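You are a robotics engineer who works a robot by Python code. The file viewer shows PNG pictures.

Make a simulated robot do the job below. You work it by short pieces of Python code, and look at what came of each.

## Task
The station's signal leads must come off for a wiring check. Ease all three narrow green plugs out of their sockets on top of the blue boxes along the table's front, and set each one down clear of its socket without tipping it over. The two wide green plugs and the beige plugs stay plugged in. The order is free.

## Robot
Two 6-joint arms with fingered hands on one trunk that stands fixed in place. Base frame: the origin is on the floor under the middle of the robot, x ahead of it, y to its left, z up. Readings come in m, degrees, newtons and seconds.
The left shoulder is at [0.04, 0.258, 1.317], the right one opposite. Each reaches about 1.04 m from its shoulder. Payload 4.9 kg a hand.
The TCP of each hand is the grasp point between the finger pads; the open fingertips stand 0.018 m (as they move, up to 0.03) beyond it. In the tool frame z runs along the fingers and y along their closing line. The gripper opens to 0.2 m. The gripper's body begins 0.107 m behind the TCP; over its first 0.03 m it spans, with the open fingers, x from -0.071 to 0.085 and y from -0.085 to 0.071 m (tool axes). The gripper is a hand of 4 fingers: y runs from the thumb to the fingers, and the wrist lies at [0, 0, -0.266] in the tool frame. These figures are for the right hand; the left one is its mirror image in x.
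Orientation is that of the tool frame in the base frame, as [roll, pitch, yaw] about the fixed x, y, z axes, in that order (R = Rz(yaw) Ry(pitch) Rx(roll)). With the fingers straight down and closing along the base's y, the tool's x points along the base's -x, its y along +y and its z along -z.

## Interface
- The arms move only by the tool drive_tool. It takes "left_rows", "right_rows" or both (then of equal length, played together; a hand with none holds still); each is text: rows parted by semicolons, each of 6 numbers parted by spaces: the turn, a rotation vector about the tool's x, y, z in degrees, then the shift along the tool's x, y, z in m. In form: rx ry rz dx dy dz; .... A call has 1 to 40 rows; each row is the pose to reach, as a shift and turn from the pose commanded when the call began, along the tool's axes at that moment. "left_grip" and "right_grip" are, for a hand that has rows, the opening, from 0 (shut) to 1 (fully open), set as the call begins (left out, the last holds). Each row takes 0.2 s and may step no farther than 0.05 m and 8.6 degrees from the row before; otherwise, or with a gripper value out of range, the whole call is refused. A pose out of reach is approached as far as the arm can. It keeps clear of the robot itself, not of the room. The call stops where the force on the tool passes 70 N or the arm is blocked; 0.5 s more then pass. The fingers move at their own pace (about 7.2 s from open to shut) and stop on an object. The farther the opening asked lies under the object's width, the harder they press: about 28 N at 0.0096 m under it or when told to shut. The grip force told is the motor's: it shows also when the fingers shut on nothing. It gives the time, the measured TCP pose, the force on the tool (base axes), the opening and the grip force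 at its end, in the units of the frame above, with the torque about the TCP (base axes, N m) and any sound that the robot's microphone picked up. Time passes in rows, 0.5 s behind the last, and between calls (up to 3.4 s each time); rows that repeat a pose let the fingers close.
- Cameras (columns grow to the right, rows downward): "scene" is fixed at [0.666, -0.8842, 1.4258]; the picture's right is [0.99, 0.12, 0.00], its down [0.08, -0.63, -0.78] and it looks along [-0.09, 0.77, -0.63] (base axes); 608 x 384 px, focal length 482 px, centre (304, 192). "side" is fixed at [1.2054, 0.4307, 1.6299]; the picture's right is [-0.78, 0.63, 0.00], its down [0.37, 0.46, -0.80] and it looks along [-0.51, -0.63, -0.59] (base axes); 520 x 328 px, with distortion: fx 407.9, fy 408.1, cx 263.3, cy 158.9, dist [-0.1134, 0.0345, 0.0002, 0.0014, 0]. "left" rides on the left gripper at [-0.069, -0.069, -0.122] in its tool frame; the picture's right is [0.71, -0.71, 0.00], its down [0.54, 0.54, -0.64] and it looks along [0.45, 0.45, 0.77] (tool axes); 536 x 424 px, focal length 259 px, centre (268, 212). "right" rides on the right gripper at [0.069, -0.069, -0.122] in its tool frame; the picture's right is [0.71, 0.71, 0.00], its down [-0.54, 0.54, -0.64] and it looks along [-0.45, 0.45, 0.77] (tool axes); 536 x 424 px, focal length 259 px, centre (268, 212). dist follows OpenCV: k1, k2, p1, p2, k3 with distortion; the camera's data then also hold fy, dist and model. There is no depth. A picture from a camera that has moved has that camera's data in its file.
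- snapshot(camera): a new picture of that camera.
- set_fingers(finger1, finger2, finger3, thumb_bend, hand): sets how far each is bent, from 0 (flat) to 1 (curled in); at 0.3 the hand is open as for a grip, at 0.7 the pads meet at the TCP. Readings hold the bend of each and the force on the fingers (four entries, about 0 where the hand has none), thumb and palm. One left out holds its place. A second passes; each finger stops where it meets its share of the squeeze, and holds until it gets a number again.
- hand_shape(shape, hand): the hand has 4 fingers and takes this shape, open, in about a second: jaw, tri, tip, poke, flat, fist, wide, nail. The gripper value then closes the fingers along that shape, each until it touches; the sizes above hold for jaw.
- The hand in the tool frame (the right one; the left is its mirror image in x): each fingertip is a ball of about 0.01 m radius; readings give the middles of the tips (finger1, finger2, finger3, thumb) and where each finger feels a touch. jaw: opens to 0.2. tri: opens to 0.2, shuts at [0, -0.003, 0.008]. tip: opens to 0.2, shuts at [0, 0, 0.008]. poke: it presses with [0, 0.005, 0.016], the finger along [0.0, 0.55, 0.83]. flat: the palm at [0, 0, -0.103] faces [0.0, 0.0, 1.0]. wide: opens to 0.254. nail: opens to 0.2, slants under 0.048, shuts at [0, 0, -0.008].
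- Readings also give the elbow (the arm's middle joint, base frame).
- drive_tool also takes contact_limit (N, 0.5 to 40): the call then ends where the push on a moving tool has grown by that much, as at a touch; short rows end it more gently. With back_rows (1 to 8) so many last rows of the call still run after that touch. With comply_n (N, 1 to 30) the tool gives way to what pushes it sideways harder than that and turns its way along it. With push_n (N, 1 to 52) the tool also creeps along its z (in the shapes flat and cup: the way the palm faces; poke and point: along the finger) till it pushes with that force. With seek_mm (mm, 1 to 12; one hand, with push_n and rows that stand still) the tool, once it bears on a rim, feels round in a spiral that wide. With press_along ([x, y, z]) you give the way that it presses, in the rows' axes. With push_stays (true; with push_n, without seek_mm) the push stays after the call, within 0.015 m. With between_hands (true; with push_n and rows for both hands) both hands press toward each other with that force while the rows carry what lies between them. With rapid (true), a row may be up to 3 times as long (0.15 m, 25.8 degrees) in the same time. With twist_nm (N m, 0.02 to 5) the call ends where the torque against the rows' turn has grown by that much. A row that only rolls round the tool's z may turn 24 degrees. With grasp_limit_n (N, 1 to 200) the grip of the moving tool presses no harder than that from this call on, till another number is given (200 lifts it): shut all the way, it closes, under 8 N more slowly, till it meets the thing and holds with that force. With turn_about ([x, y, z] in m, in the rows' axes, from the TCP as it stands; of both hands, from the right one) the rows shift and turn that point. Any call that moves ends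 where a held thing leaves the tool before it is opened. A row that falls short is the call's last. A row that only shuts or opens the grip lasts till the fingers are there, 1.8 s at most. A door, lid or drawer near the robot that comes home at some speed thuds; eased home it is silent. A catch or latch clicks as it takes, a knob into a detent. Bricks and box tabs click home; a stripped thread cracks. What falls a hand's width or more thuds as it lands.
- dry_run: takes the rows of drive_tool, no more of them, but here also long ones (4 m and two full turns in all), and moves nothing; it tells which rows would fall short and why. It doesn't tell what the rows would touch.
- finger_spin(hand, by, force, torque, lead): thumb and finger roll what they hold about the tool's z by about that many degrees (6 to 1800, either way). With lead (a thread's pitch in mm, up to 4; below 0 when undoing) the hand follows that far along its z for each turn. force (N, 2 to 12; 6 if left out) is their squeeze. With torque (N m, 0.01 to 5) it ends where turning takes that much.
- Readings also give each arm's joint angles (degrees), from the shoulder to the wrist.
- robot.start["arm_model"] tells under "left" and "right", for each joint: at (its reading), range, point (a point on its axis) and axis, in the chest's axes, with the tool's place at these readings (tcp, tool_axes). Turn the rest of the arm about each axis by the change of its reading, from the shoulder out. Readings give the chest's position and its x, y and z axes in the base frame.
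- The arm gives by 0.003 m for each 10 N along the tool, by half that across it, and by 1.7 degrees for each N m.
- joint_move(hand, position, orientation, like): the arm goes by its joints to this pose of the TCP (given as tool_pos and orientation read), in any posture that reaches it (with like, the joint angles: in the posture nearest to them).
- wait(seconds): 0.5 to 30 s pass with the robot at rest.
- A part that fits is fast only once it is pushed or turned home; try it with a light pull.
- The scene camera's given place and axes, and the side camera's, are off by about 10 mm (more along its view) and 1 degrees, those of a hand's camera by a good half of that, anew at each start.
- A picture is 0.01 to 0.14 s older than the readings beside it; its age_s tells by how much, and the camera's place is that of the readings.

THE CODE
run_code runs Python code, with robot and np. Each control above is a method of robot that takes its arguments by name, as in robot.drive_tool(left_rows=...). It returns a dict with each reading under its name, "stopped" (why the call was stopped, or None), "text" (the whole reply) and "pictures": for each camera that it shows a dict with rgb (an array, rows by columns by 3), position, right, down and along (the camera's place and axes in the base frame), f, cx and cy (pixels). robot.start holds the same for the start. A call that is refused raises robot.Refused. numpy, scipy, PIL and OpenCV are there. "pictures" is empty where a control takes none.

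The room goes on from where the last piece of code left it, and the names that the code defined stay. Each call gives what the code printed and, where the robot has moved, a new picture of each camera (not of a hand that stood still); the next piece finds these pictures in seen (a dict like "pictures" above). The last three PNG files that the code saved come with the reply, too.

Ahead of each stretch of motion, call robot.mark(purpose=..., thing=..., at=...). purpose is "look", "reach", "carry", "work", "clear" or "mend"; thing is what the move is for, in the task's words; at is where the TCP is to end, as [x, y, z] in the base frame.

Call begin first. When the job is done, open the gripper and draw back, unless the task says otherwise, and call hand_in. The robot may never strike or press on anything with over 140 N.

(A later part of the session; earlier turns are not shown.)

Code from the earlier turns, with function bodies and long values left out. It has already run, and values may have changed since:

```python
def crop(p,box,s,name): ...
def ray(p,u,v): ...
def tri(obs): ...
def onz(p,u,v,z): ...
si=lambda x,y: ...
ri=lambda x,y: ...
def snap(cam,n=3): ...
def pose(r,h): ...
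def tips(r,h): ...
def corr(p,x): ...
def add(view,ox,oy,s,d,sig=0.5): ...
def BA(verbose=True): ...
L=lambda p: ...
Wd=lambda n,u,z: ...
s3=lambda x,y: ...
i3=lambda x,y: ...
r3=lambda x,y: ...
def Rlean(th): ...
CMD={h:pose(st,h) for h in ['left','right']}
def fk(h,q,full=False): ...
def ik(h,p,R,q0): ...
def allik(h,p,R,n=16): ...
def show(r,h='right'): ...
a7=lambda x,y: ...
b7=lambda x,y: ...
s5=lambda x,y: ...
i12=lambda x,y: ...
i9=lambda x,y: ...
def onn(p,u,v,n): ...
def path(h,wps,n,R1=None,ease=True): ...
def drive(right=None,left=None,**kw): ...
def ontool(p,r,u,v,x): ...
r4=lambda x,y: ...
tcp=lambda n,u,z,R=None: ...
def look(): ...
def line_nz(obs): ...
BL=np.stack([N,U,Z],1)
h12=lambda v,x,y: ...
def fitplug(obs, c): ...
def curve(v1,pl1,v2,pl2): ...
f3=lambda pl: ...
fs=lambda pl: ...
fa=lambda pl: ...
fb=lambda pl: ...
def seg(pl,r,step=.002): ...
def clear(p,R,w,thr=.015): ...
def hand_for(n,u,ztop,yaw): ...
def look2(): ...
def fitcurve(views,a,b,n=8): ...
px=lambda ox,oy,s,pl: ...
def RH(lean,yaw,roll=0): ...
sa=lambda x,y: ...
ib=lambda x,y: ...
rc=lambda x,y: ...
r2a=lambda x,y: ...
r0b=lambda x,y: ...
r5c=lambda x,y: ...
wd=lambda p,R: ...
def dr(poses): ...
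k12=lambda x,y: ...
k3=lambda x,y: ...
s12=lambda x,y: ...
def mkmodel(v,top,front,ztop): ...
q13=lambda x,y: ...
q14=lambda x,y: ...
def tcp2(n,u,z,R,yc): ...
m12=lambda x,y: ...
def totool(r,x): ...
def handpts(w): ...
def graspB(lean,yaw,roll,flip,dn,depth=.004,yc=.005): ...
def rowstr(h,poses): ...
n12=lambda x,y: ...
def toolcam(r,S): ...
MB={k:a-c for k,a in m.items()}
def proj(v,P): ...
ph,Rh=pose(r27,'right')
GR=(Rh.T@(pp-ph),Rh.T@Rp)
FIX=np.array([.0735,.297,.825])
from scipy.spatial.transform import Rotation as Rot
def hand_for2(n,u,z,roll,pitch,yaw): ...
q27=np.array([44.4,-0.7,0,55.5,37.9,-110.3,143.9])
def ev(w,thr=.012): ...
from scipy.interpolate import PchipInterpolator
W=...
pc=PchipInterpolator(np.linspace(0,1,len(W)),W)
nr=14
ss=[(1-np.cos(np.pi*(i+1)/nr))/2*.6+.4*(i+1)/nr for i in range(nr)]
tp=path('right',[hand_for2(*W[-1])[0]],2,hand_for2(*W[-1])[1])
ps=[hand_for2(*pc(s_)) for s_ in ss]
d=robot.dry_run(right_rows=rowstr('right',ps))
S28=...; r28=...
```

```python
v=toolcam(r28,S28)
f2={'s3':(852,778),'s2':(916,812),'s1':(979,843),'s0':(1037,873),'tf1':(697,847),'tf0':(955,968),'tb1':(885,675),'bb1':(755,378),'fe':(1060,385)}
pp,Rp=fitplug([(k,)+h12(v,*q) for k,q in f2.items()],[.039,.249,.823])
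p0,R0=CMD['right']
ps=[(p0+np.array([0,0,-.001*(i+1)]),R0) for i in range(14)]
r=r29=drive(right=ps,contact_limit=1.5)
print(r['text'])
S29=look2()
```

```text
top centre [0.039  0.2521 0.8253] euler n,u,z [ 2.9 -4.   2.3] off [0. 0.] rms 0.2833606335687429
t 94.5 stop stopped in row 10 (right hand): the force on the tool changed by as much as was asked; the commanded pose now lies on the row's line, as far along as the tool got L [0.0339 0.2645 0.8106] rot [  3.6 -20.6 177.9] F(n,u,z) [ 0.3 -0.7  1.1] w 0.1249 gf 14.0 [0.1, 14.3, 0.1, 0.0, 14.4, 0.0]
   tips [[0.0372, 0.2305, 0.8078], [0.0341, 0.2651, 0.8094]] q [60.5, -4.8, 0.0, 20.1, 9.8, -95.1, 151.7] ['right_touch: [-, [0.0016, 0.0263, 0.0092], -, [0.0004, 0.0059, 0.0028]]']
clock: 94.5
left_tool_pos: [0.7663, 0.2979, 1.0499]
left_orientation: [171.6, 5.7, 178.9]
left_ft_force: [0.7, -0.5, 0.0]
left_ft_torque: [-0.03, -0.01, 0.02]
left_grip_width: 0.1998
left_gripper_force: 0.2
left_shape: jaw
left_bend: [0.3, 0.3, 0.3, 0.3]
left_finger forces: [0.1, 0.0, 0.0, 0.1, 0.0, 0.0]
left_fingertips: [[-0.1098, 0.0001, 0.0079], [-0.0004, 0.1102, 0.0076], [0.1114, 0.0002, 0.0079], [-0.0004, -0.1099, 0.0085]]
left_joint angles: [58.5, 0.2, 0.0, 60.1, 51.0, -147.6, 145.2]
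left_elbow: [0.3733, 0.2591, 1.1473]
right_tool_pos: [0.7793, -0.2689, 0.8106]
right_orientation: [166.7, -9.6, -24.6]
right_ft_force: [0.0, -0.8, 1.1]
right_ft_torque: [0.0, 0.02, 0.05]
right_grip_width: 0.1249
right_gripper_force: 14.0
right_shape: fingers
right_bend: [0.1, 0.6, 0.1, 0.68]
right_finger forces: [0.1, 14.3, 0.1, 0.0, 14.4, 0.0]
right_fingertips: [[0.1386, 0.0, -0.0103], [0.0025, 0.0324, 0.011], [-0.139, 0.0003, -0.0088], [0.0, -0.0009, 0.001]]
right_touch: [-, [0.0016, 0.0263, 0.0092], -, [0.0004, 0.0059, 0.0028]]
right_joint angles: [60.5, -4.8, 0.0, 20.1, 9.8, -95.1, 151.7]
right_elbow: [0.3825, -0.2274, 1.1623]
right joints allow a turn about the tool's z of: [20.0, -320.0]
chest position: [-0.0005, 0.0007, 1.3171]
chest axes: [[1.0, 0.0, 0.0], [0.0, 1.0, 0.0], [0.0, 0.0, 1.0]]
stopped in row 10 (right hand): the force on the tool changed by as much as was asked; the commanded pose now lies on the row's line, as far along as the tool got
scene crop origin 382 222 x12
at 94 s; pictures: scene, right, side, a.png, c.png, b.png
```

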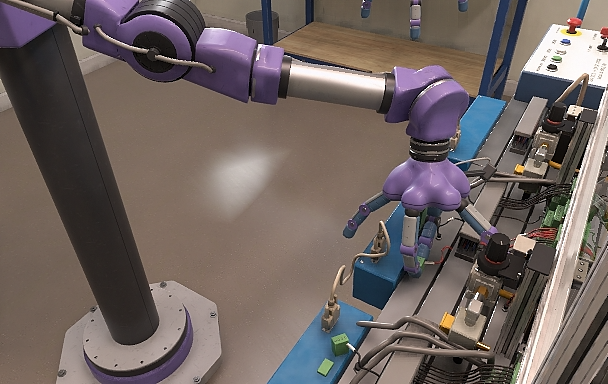

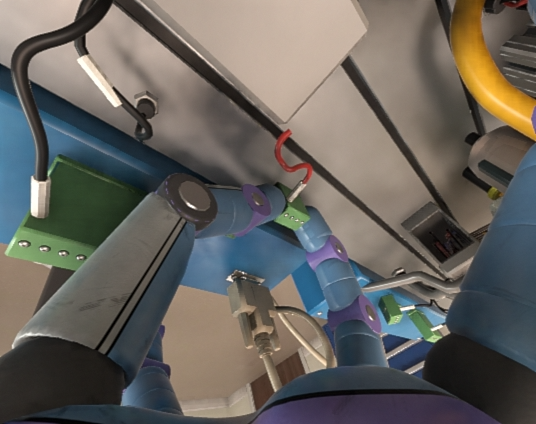

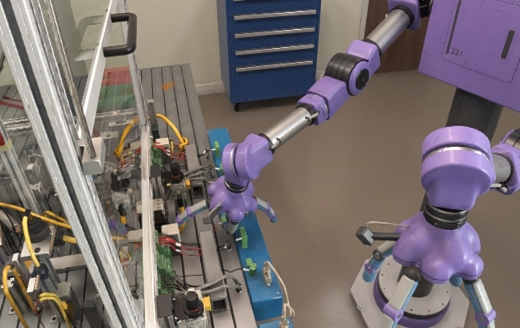

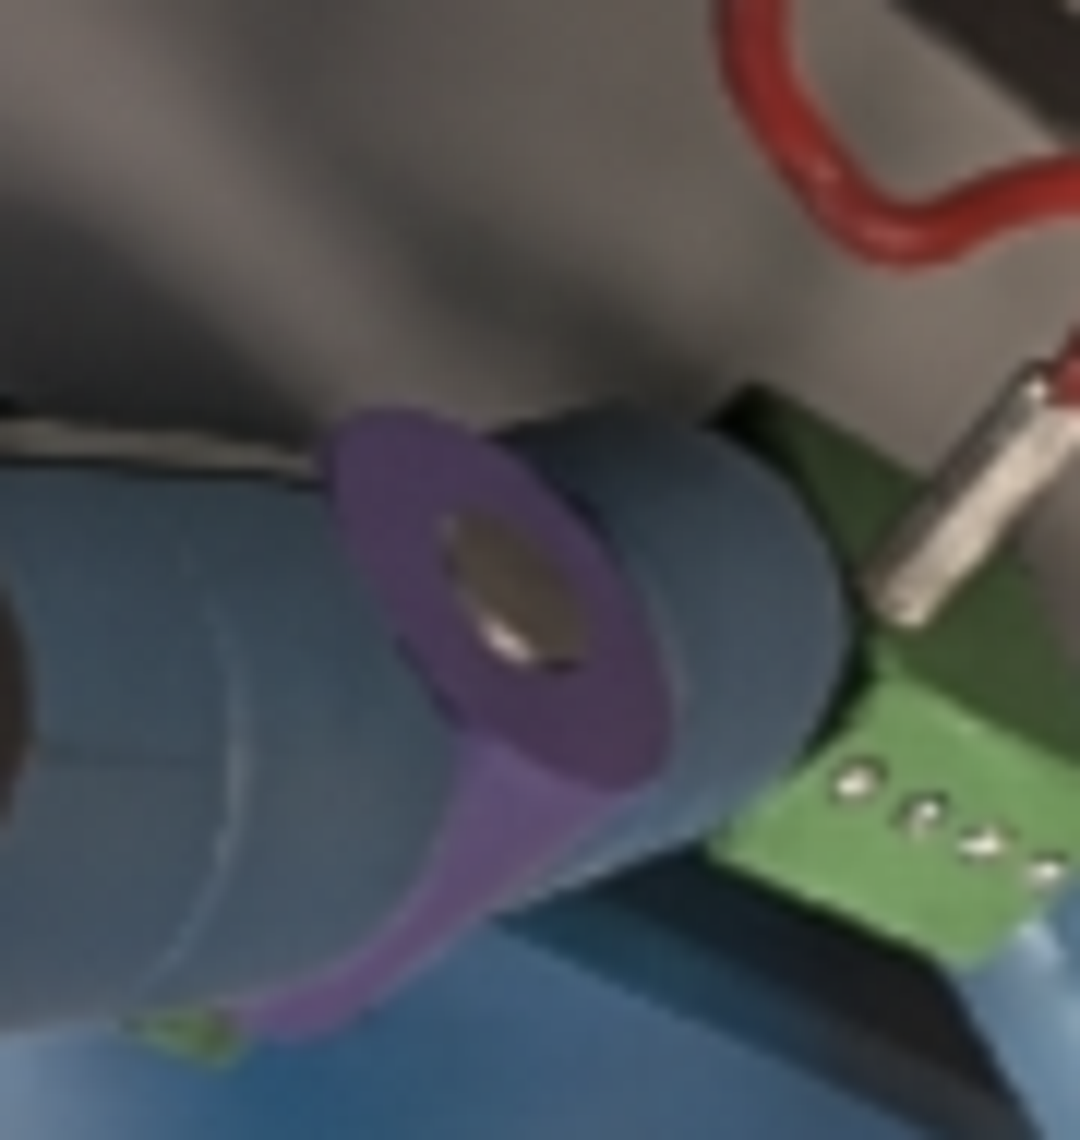

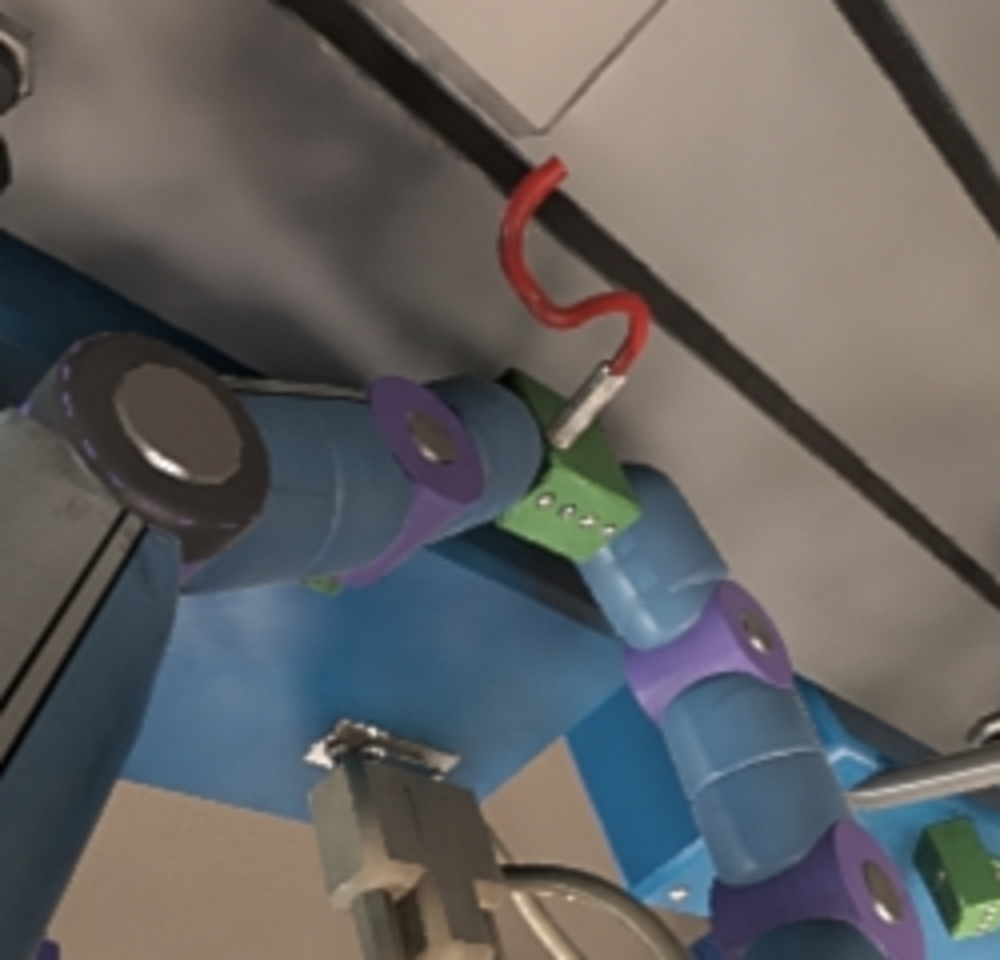

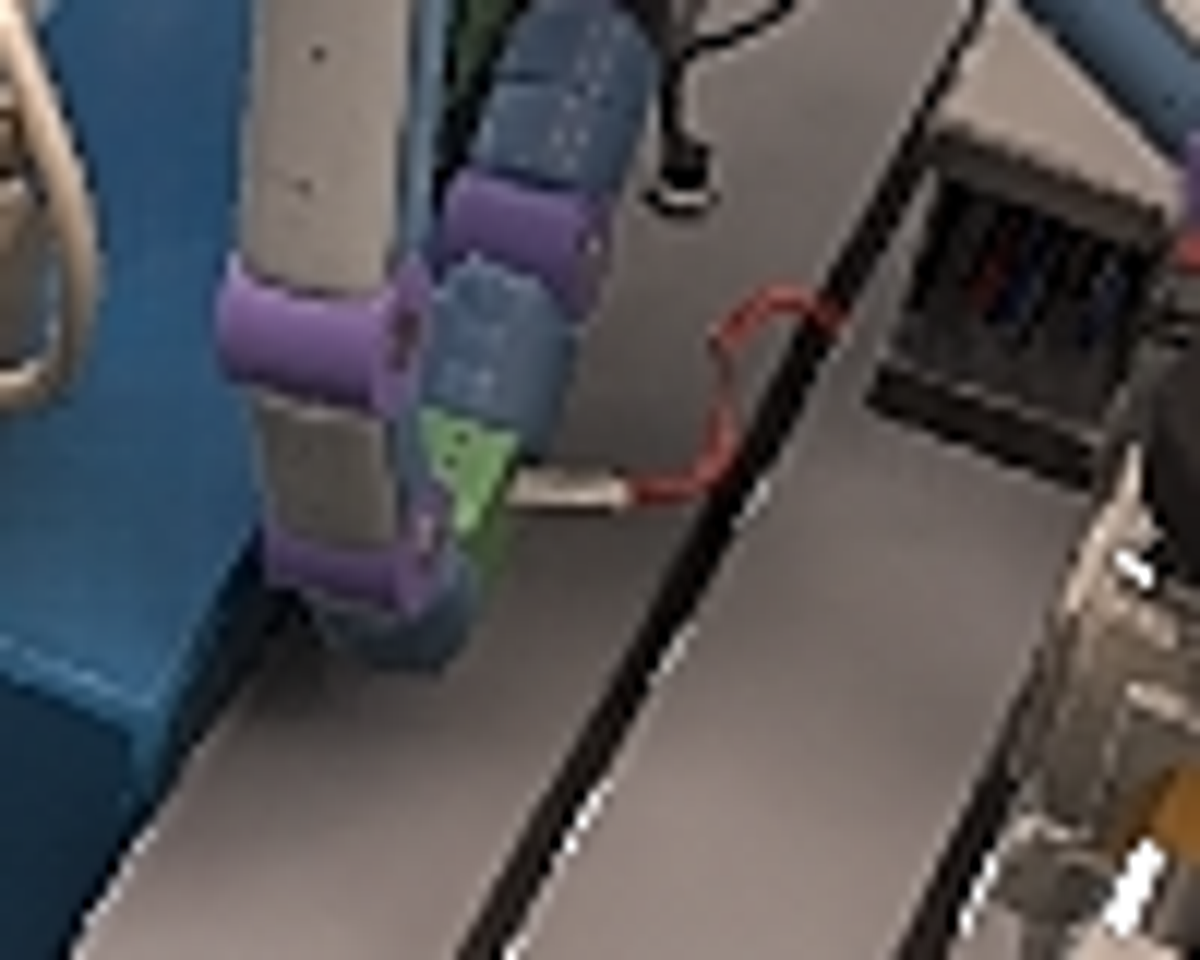

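```python
v=toolcam(r29,S29)
f2={'s3':(856,781),'s2':(922,815),'s1':(984,843),'s0':(1044,871),'tf1':(702,850),'tf0':(962,970),'tb1':(888,675),'bb1':(755,380),'fe':(1062,385)}
pp,Rp=fitplug([(k,)+h12(v,*q) for k,q in f2.items()],[.039,.249,.818])
ph,Rh=pose(r29,'right'); GR=(Rh.T@(pp-ph),Rh.T@Rp); CMD['right']=(ph.copy(),Rh.copy())
w0=np.r_[L(pp),Rot.from_matrix(BL.T@Rp).as_euler('xyz',degrees=True)]; print(w0)
w1=w0+np.array([-.0015,-.006,0,0,2,1.5])
ev(tuple(np.round(w0,4).tolist())); ev(tuple(np.round(w1,4).tolist()))
ps=[hand_for2(*(w0+(w1-w0)*s_)) for s_ in (.15,.4,.7,.92,1,1,1)]
d=robot.dry_run(right_rows=rowstr('right',ps)); print(d['text'])
if 'every row is in reach' in d['text']:
    r=r30=drive(right=ps[:5],contact_limit=4); S30=look2(); crop(S30['right'],(235,160,325,250),12,'a.png')
```

```text
top centre [0.0385 0.251  0.8188] euler n,u,z [ 2.7 -3.3  2.7] off [0. 0.] rms 0.27794512308340563
[ 0.0385  0.251   0.8188  2.7353 -3.2702  2.7351]
(0.0385, 0.251, 0.8188, 2.7353, -3.2702, 2.7351) chord 0.0365 {'f2-box2': 8.8, 'f2-table': 6.5, 'th-W2': 8.7, 'th-box2': 7.2, 'near-white': 9.2} tipz [0.8069, 0.808] [ 61.  -5.   0.  20.  10. -95. 152.] 0.0
(0.037, 0.245, 0.8188, 2.7353, -1.2702, 4.2351) chord 0.0423 {'f2-box2': 7.8, 'f2-table': 6.7, 'th-W2': 6.4, 'th-box2': 5.2, 'near-hose': 10.0} tipz [0.807, 0.8081] [ 61.  -4.   0.  19.  11. -96. 150.] 0.0
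every row is in reach
right fingertips at the last pose, as now bent (base frame): [[0.901, -0.325, 0.839], [0.764, -0.306, 0.808], [0.648, -0.216, 0.801], [0.775, -0.272, 0.81]]
t 95.9 stop None L [0.0313 0.2613 0.8099] rot [  6.4 -19.7 176.2] F(n,u,z) [0.3 1.  0.2] w 0.1249 gf 14.3 [0.0, 14.0, 0.0, 0.0, 14.8, 0.0]
   tips [[0.0355, 0.2274, 0.8069], [0.0314, 0.2619, 0.8087]] q [60.6, -4.1, 0.0, 20.3, 11.9, -96.6, 149.7] ['right_touch: [-, [0.0033, 0.0258, 0.0082], -, [0.0006, 0.0057, 0.0024]]']
scene crop origin 379 224 x12
at 96 s; pictures: scene, right, side, c.png, b.png, a.png
```

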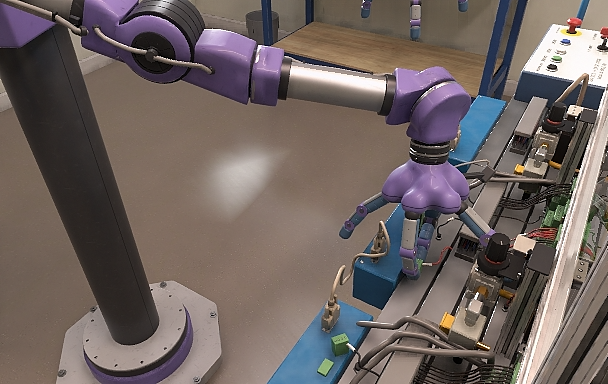

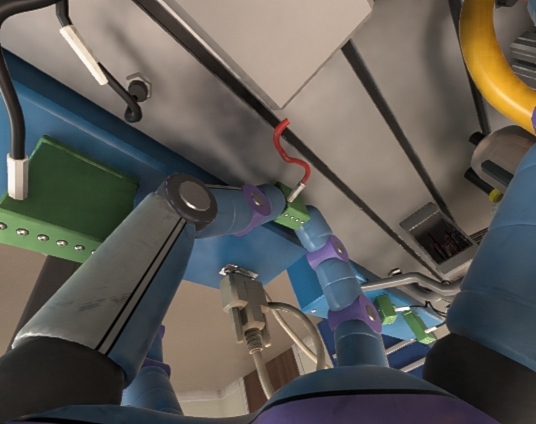

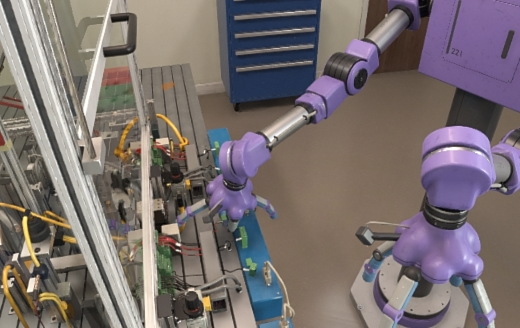

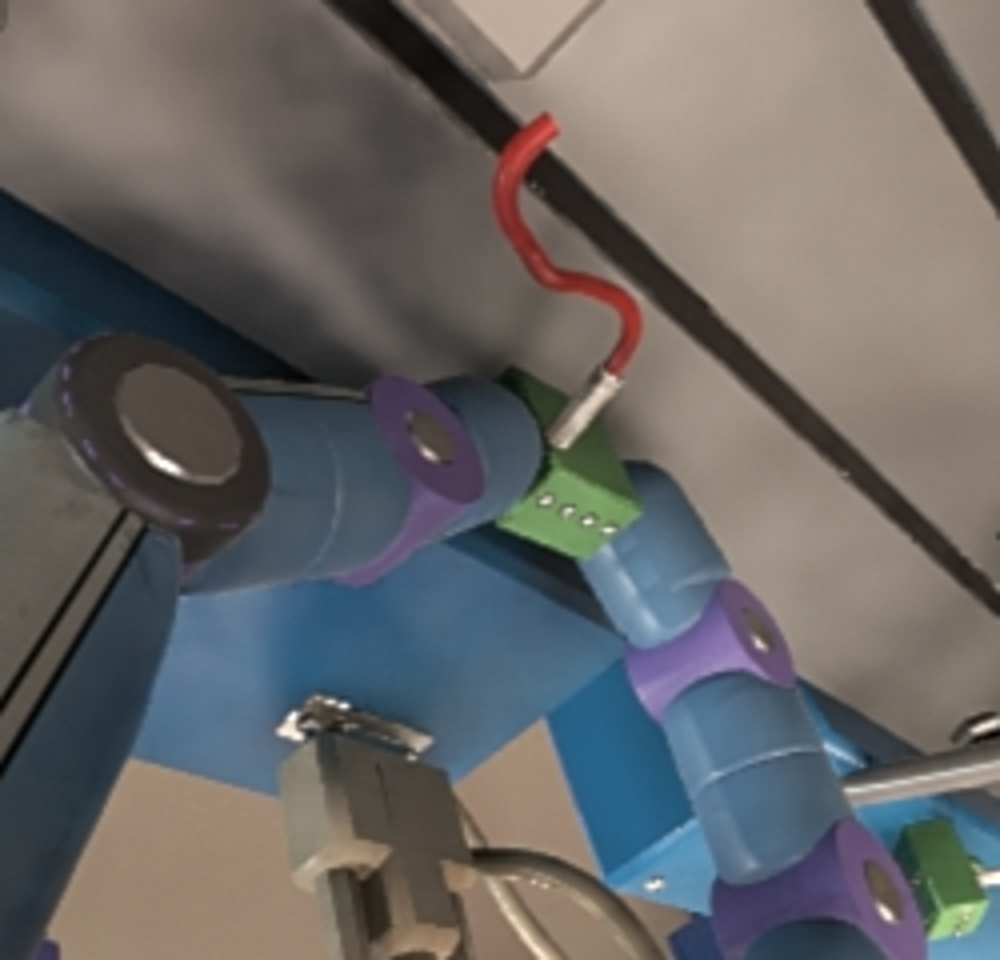

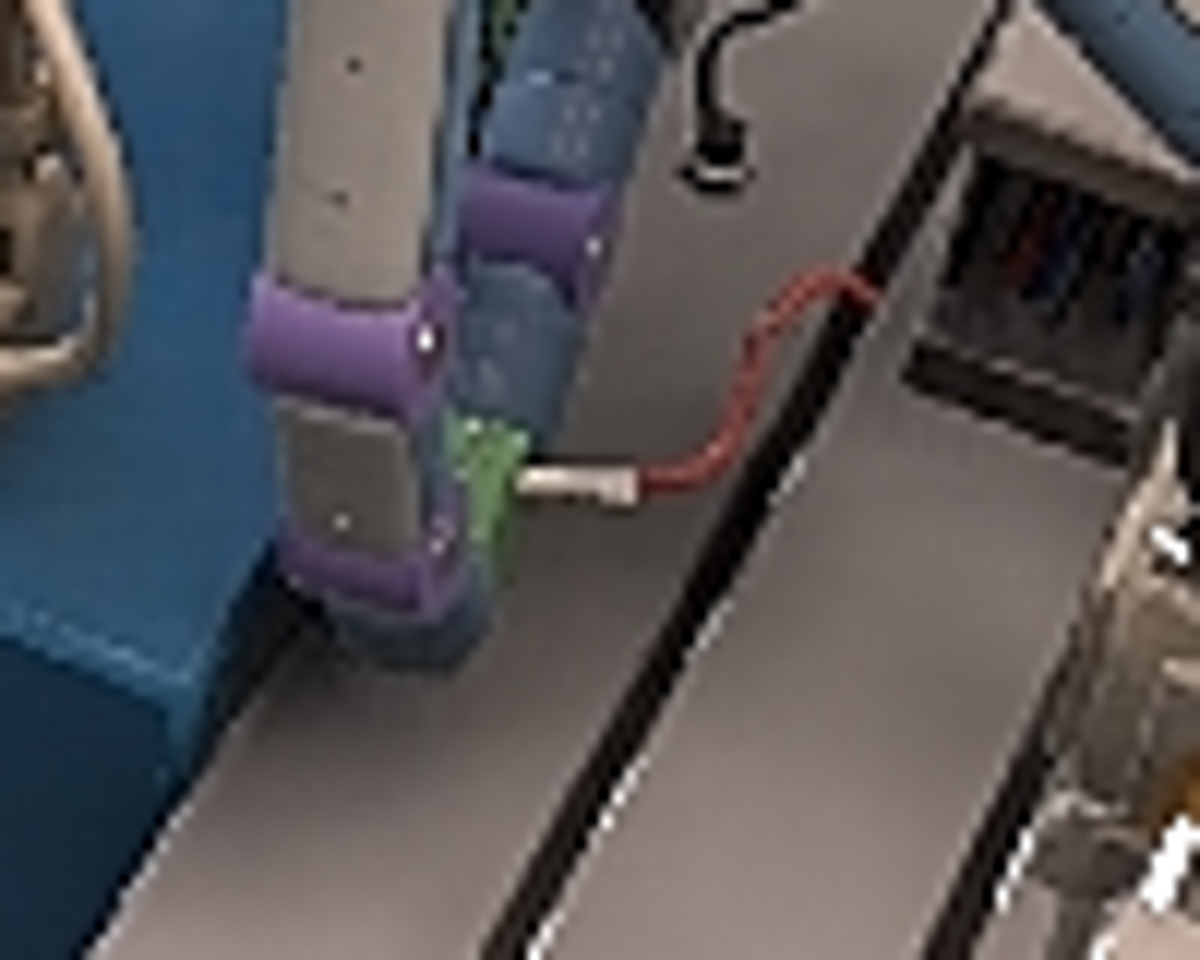

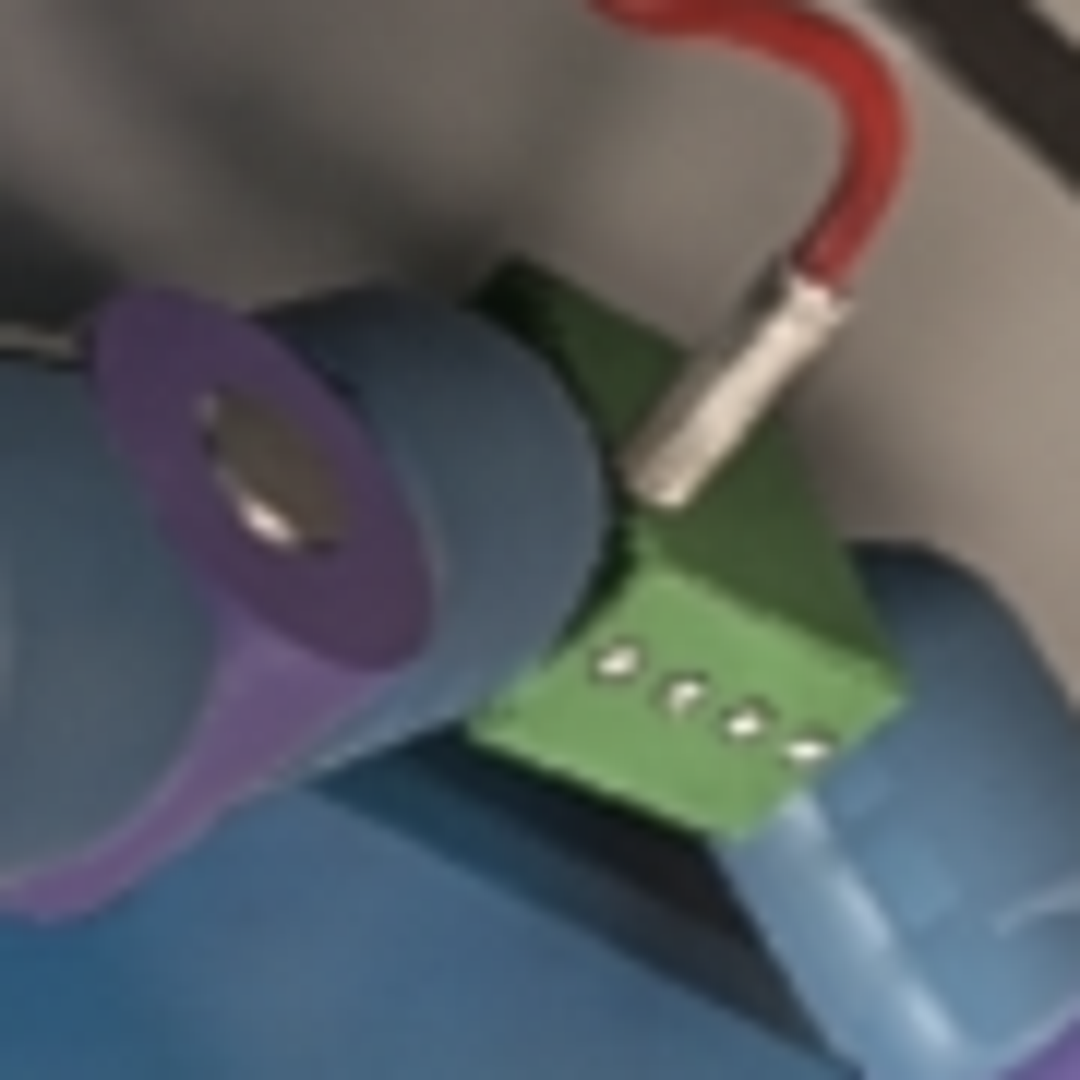

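```python
robot.mark(purpose='clear',thing='narrow green plug with the red lead',at=[float(x) for x in Wd(-.12,.30,1.0)])
r=r31=robot.set_fingers(finger2=.575,thumb_bend=.715,hand='right')
print('\n'.join(l for l in r['text'].split('\n') if not l.startswith('left') and not l.startswith('chest')))
S31=look2(); crop(S31['right'],(235,160,325,250),12,'a.png')
```

```text
clock: 97.2
right_tool_pos: [0.7755, -0.2709, 0.8102]
right_orientation: [166.9, -7.6, -23.2]
right_ft_force: [0.6, -0.4, -0.3]
right_mean force: [-0.07, 0.34, 1.06]
right_ft_torque: [-0.02, 0.0, 0.01]
right_grip_width: 0.1249
right_gripper_force: 0.1
right_shape: fingers
right_bend: [0.1, 0.57, 0.1, 0.69]
right_finger forces: [0.0, 0.2, 0.0, 0.0, 0.0, 0.0]
right_fingertips: [[0.1386, 0.0, -0.0103], [0.0009, 0.0408, 0.0104], [-0.139, 0.0003, -0.0088], [0.0004, -0.0063, 0.0046]]
right_joint angles: [60.5, -4.1, 0.0, 20.4, 12.0, -96.7, 149.8]
right_elbow: [0.3788, -0.2313, 1.161]
scene crop origin 379 224 x12
at 97 s; pictures: scene, side, c.png, b.png, a.png
```

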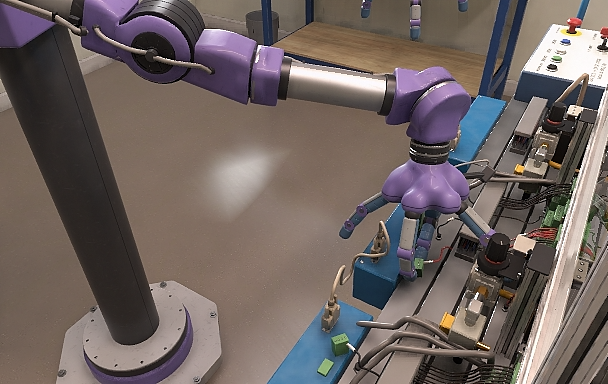

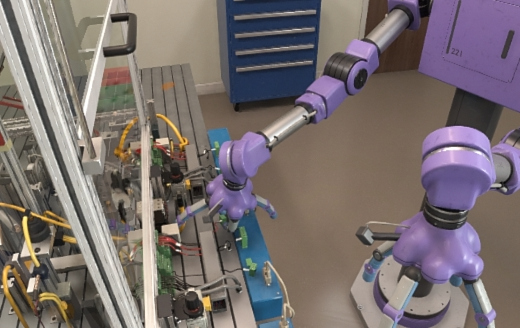

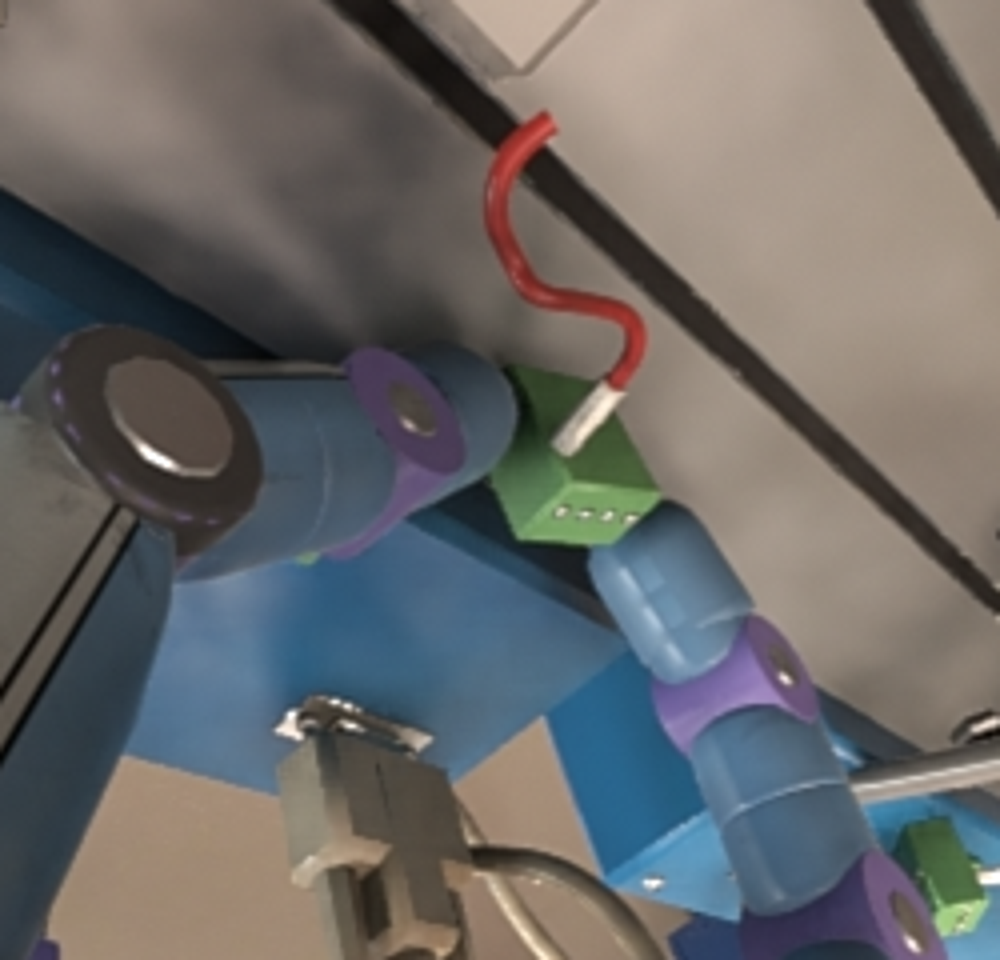

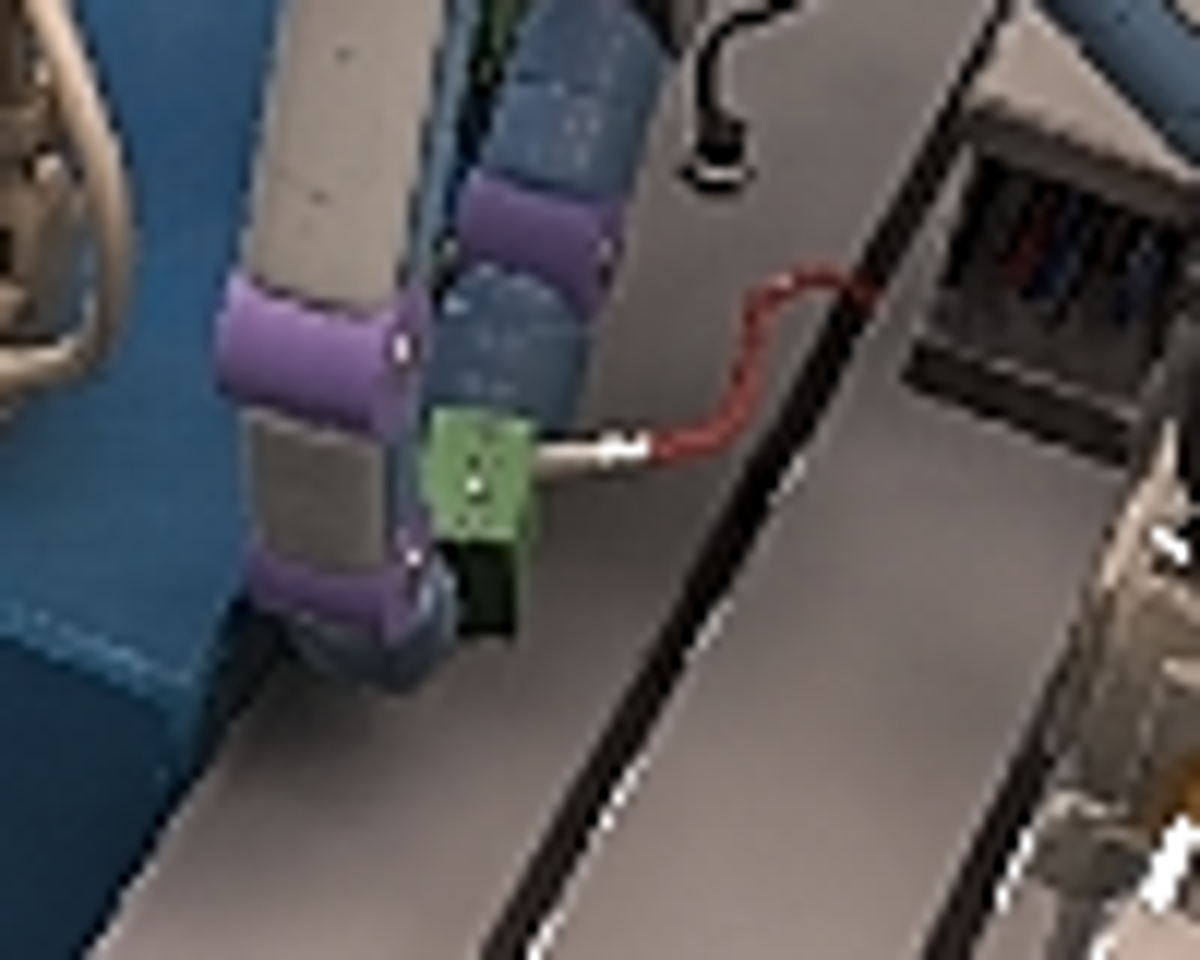

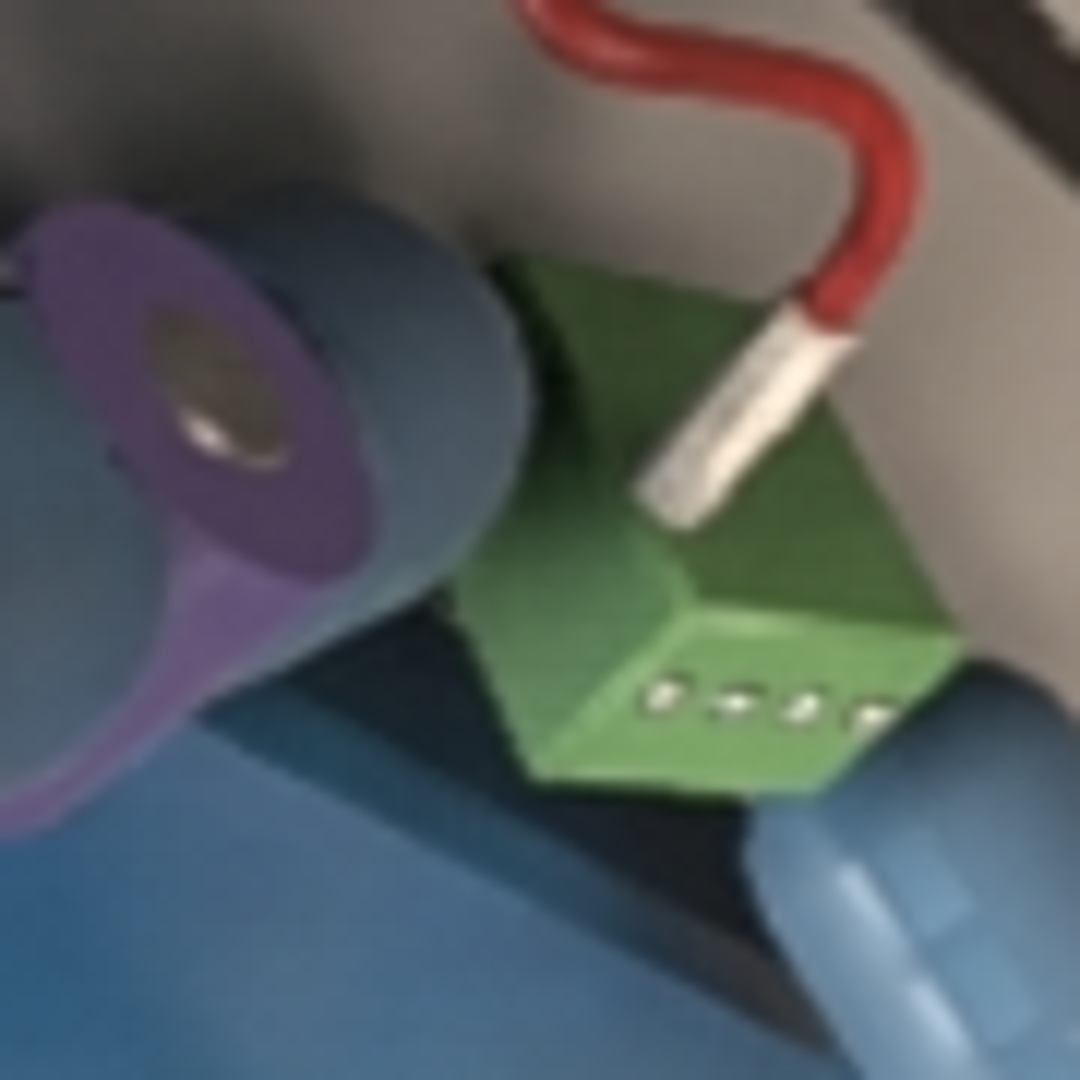

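```python
v=toolcam(r31,S31)
f2={'s3':(662,696),'s2':(734,702),'s1':(802,709),'s0':(872,715),'tf1':(530,775),'tf0':(815,797),'tb1':(692,605),'tb0':(968,637),'bb1':(520,252),'fe':(828,315)}
pp,Rp=fitplug([(k,)+h12(v,q[0]+240,q[1]+120) for k,q in f2.items()],[.039,.245,.818])
print('tilt',np.degrees(np.arccos(Rp[2,2])))
for a in (-1,1):
    for b in (-1,1): print(a,b,L(pp+Rp@np.array([a*.007,b*.0105,-.0233])))
print([L(t) for t in tips(r31,'right')])
ppB,RpB=pp,Rp
```

```text
top centre [0.0391 0.2465 0.8196] euler n,u,z [11.5 -7.5 14.2] off [0. 0.] rms 0.23398056857813102
tilt 13.745914792431032
-1 -1 [0.0369 0.2402 0.794 ]
-1 1 [0.0314 0.26   0.7982]
1 -1 [0.0504 0.2436 0.7958]
1 1 [0.0448 0.2634 0.8   ]
[array([0.1672, 0.2681, 0.8385]), array([0.0338, 0.219 , 0.8094]), array([-0.1076,  0.2579,  0.8004]), array([0.0323, 0.2662, 0.8044])]
at 97 s; pictures: none, as the robot has not moved
```

```python
ph,Rh=pose(r31,'right'); CMD['right']=(ph.copy(),Rh.copy())
T=tips(r31,'right')
print('tips in plug frame',RpB.T@(T[1]-ppB),RpB.T@(T[3]-ppB))
FL=np.diag([1.,-1,-1])
print('hand euler (local, flipped)',Rot.from_matrix(BL.T@Rh@FL).as_euler('xyz',degrees=True))
def hp(c,roll,pitch,yaw,tc):
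    R=BL@Rot.from_euler('xyz',[roll,pitch,yaw],degrees=True).as_matrix()@FL
    return Wd(*c)-R@np.array(tc),R
tf=np.array([.0009,.0408,.0104]); tt=np.array([.0004,-.0063,.0046]); tfc=np.array([.001,.031,.0102])
tc=(tt+tfc)/2
def ev2(p,R,tf=tf,tt=tt,thr=.012,P=None):
    P=P or (ppB,RpB)
    s=ik('right',p,R,q27); c=clear(p,R,(tf[1],-tt[1]),thr); c.pop('th-table',None); c.pop('f2-table',None)
    print('tcp',L(p),c,'f2',np.round(P[1].T@(p+R@tf-P[0])*1e3,1),round((p+R@tf)[2],4),'th',np.round(P[1].T@(p+R@tt-P[0])*1e3,1),round((p+R@tt)[2],4),np.round(s[0],0),round(s[1],4))
ev2(ph,Rh)
for e in [(8,-15,7),(10,-16,7),(10,-16,9),(6,-16,8)]:
    print(e); ev2(*hp((.0395,.248,.812),*e,tc))
for e in [(-13,-8,2),(-14,-8,3),(-13,-7,3),(-15,-9,3)]:
    print(e); ev2(*hp((.036,.244,.811),*e,tc))
```

```text
tips in plug frame [-0.0132 -0.0266 -0.0033] [-0.0038  0.0173 -0.0187]
hand euler (local, flipped) [-13.1  -7.6   2. ]
tcp [0.0313 0.2611 0.8102] {'f2-box2': 7.4, 'th-W2': 6.0, 'th-box2': 4.4, 'near-white': 10.0, 'near-hose': 9.6} f2 [-13.2 -26.6  -3.3] 0.8094 th [ -3.8  17.3 -18.7] 0.8044 [ 62.  -4.   0.  17.  11. -95. 150.] 0.0
(8, -15, 7)
tcp [0.0351 0.2587 0.8206] {'th-box2': 10.4, 'near-white': 7.4} f2 [ -2.7 -28.7  -8.5] 0.8054 th [ 1.  18.5 -6.5] 0.8171 [ 40.   3.   0.  58.  36. -98. 135.] 0.0
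(10, -16, 7)
tcp [0.0349 0.2584 0.8209] {'th-box2': 10.3, 'near-white': 8.2} f2 [ -2.4 -28.7  -9.4] 0.8045 th [ 0.8 18.5 -5.9] 0.8177 [ 38.   4.   0.  60.  37. -96. 134.] 0.0
(10, -16, 9)
tcp [0.0346 0.2582 0.8209] {'th-box2': 9.7, 'near-white': 3.8, 'far-cab2': 11.7} f2 [ -1.4 -28.8  -9.6] 0.8045 th [ 0.1 18.5 -5.8] 0.8177 [ 39.   4.   0.  60.  38. -97. 132.] 0.0
(6, -16, 8)
tcp [0.0349 0.259  0.8201] {'th-box2': 9.8, 'near-white': 4.7} f2 [ -2.2 -28.8  -7.5] 0.8063 th [ 0.7 18.6 -7.2] 0.8165 [ 39.   2.   0.  59.  33. -97. 135.] 0.0
(-13, -8, 2)
tcp [0.0342 0.2576 0.8153] {'f2-box2': 11.1, 'th-W2': 9.3, 'th-box2': 8.7} f2 [-10.5 -29.6   2.1] 0.8145 th [ -1.1  14.3 -13.2] 0.8095 [ 60.  -4.   0.  22.  12. -97. 150.] 0.0
(-14, -8, 3)
tcp [0.034  0.2577 0.8151] {'f2-box2': 11.7, 'th-W2': 7.9, 'th-box2': 8.2, 'near-white': 10.2} f2 [-10.  -29.5   2.6] 0.815 th [ -1.4  14.3 -13.5] 0.8092 [ 61.  -4.   0.  20.  11. -97. 149.] 0.0
(-13, -7, 3)
tcp [0.034  0.2576 0.8153] {'f2-box2': 11.7, 'th-W2': 8.8, 'th-box2': 8.2, 'near-white': 10.5} f2 [-10.  -29.7   2.1] 0.8145 th [ -1.4  14.4 -13.2] 0.8095 [ 62.  -4.   0.  18.  12. -96. 148.] 0.0
(-15, -9, 3)
tcp [0.034  0.2578 0.8148] {'f2-box2': 11.6, 'th-W2': 7.0, 'th-box2': 8.0, 'near-white': 9.9} f2 [-10.1 -29.3   3. ] 0.8154 th [ -1.4  14.2 -13.8] 0.8089 [ 60.  -5.   0.  22.   9. -97. 150.] 0.0
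at 97 s; pictures: none, as the robot has not moved
```

```python
c0=L(ph+Rh@tc); e0=Rot.from_matrix(BL.T@Rh@FL).as_euler('xyz',degrees=True); print(c0,e0)
c1=np.array([.0395,.2525,.8135]); e1=np.array([8,-15,6.5])
ps=[]
for i in range(8):
    s_=(1-np.cos(np.pi*(i+1)/8))/2; s2=min(1,s_**.7)
    ps.append(hp(c0+(c1-c0)*s2,*(e0+(e1-e0)*s_),tc)); ev2(*ps[-1])
d=robot.dry_run(right_rows=rowstr('right',ps)); print(d['text'])
```

```text
[0.033  0.2474 0.8059] [-13.1  -7.6   2. ]
tcp [0.0319 0.2615 0.8112] {'f2-box2': 8.2, 'th-W2': 6.3, 'th-box2': 5.5, 'near-white': 9.5, 'near-hose': 11.3} f2 [-12.3 -26.2  -3.1] 0.8098 th [ -3.   17.9 -17.9] 0.8054 [ 60.  -4.   0.  22.  13. -97. 149.] 0.0
tcp [0.0326 0.2621 0.8129] {'f2-box2': 9.6, 'th-W2': 6.3, 'th-box2': 6.5, 'near-white': 9.0} f2 [-10.7 -25.9  -3.3] 0.8099 th [ -1.8  18.8 -16.2] 0.8074 [ 55.  -3.   0.  31.  16. -99. 148.] 0.0
tcp [0.0334 0.2626 0.815 ] {'f2-box2': 11.3, 'th-W2': 5.9, 'th-box2': 7.6, 'near-white': 8.4} f2 [ -8.9 -25.6  -4. ] 0.8096 th [ -0.5  20.  -14.1] 0.8098 [  51.   -3.    0.   39.   19. -101.  146.] 0.0
tcp [0.0341 0.263  0.8172] {'th-W2': 6.0, 'th-box2': 8.6, 'near-white': 7.6} f2 [ -6.8 -25.3  -4.9] 0.8089 th [  0.6  21.1 -11.8] 0.8125 [  47.   -1.    0.   46.   24. -101.  144.] 0.0
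tcp [0.0346 0.2632 0.8191] {'th-W2': 8.3, 'th-box2': 9.6, 'near-white': 6.1} f2 [ -4.8 -25.   -6.1] 0.8082 th [ 1.4 21.9 -9.5] 0.8149 [  44.   -0.    0.   51.   28. -100.  141.] 0.0
tcp [0.0349 0.2633 0.8207] {'th-W2': 11.5, 'th-box2': 10.3, 'near-white': 5.0} f2 [ -3.1 -24.6  -7.1] 0.8075 th [ 2.  22.6 -7.7] 0.8169 [ 42.   1.   0.  55.  31. -99. 138.] 0.0
tcp [0.0352 0.2633 0.8217] {'th-box2': 10.8, 'near-white': 4.3} f2 [ -2.  -24.3  -7.8] 0.807 th [ 2.3 22.9 -6.5] 0.8182 [ 41.   2.   0.  57.  34. -98. 137.] 0.0
tcp [0.0352 0.2633 0.8221] {'th-box2': 11.0, 'near-white': 4.0} f2 [ -1.6 -24.2  -8. ] 0.8069 th [ 2.4 23.1 -6.1] 0.8186 [ 40.   2.   0.  58.  35. -98. 136.] 0.0
every row is in reach
right fingertips at the last pose, as now bent (base frame): [[0.904, -0.316, 0.869], [0.771, -0.311, 0.809], [0.65, -0.23, 0.795], [0.783, -0.266, 0.818]]
at 97 s; pictures: scene, side
```

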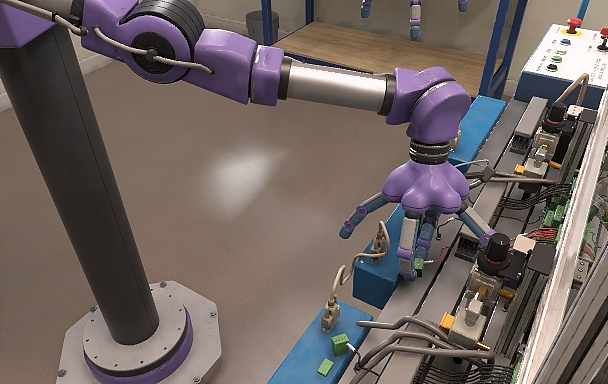

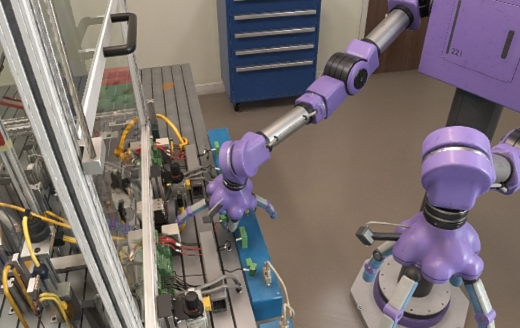

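```python
c1=np.array([.039,.2515,.8128]); e1=np.array([8,-15,6.2])
ps=[]
for i in range(8):
    s_=(1-np.cos(np.pi*(i+1)/8))/2; s2=min(1,s_**.7)
    ps.append(hp(c0+(c1-c0)*s2,*(e0+(e1-e0)*s_),tc))
ev2(*ps[-1])
robot.mark(purpose='mend',thing='narrow green plug with the red lead',at=[float(x) for x in ps[-1][0]])
r=r32=drive(right=ps,contact_limit=3); S32=look2(); crop(S32['right'],(235,160,325,250),12,'a.png')
```

```text
tcp [0.0348 0.2623 0.8214] {'th-box2': 10.4, 'near-white': 5.7} f2 [ -2.6 -25.1  -8.4] 0.8062 th [ 1.7 22.1 -6.5] 0.8179 [ 40.   3.   0.  58.  35. -98. 136.] 0.0
t 99.2 stop None L [0.0356 0.2612 0.8238] rot [ -3.6  13.7 173.1] F(n,u,z) [ 1.1 -0.4  0.5] w 0.1251 gf 0.1 [0.0, 0.1, 0.1, 0.0, 0.0, 0.1]
   tips [[0.0437, 0.2212, 0.8095], [0.0358, 0.2696, 0.8189]] q [40.1, 2.4, 0.0, 58.1, 34.7, -98.1, 136.5] []
scene crop origin 382 219 x12
at 99 s; pictures: scene, right, side, c.png, b.png, a.png
```

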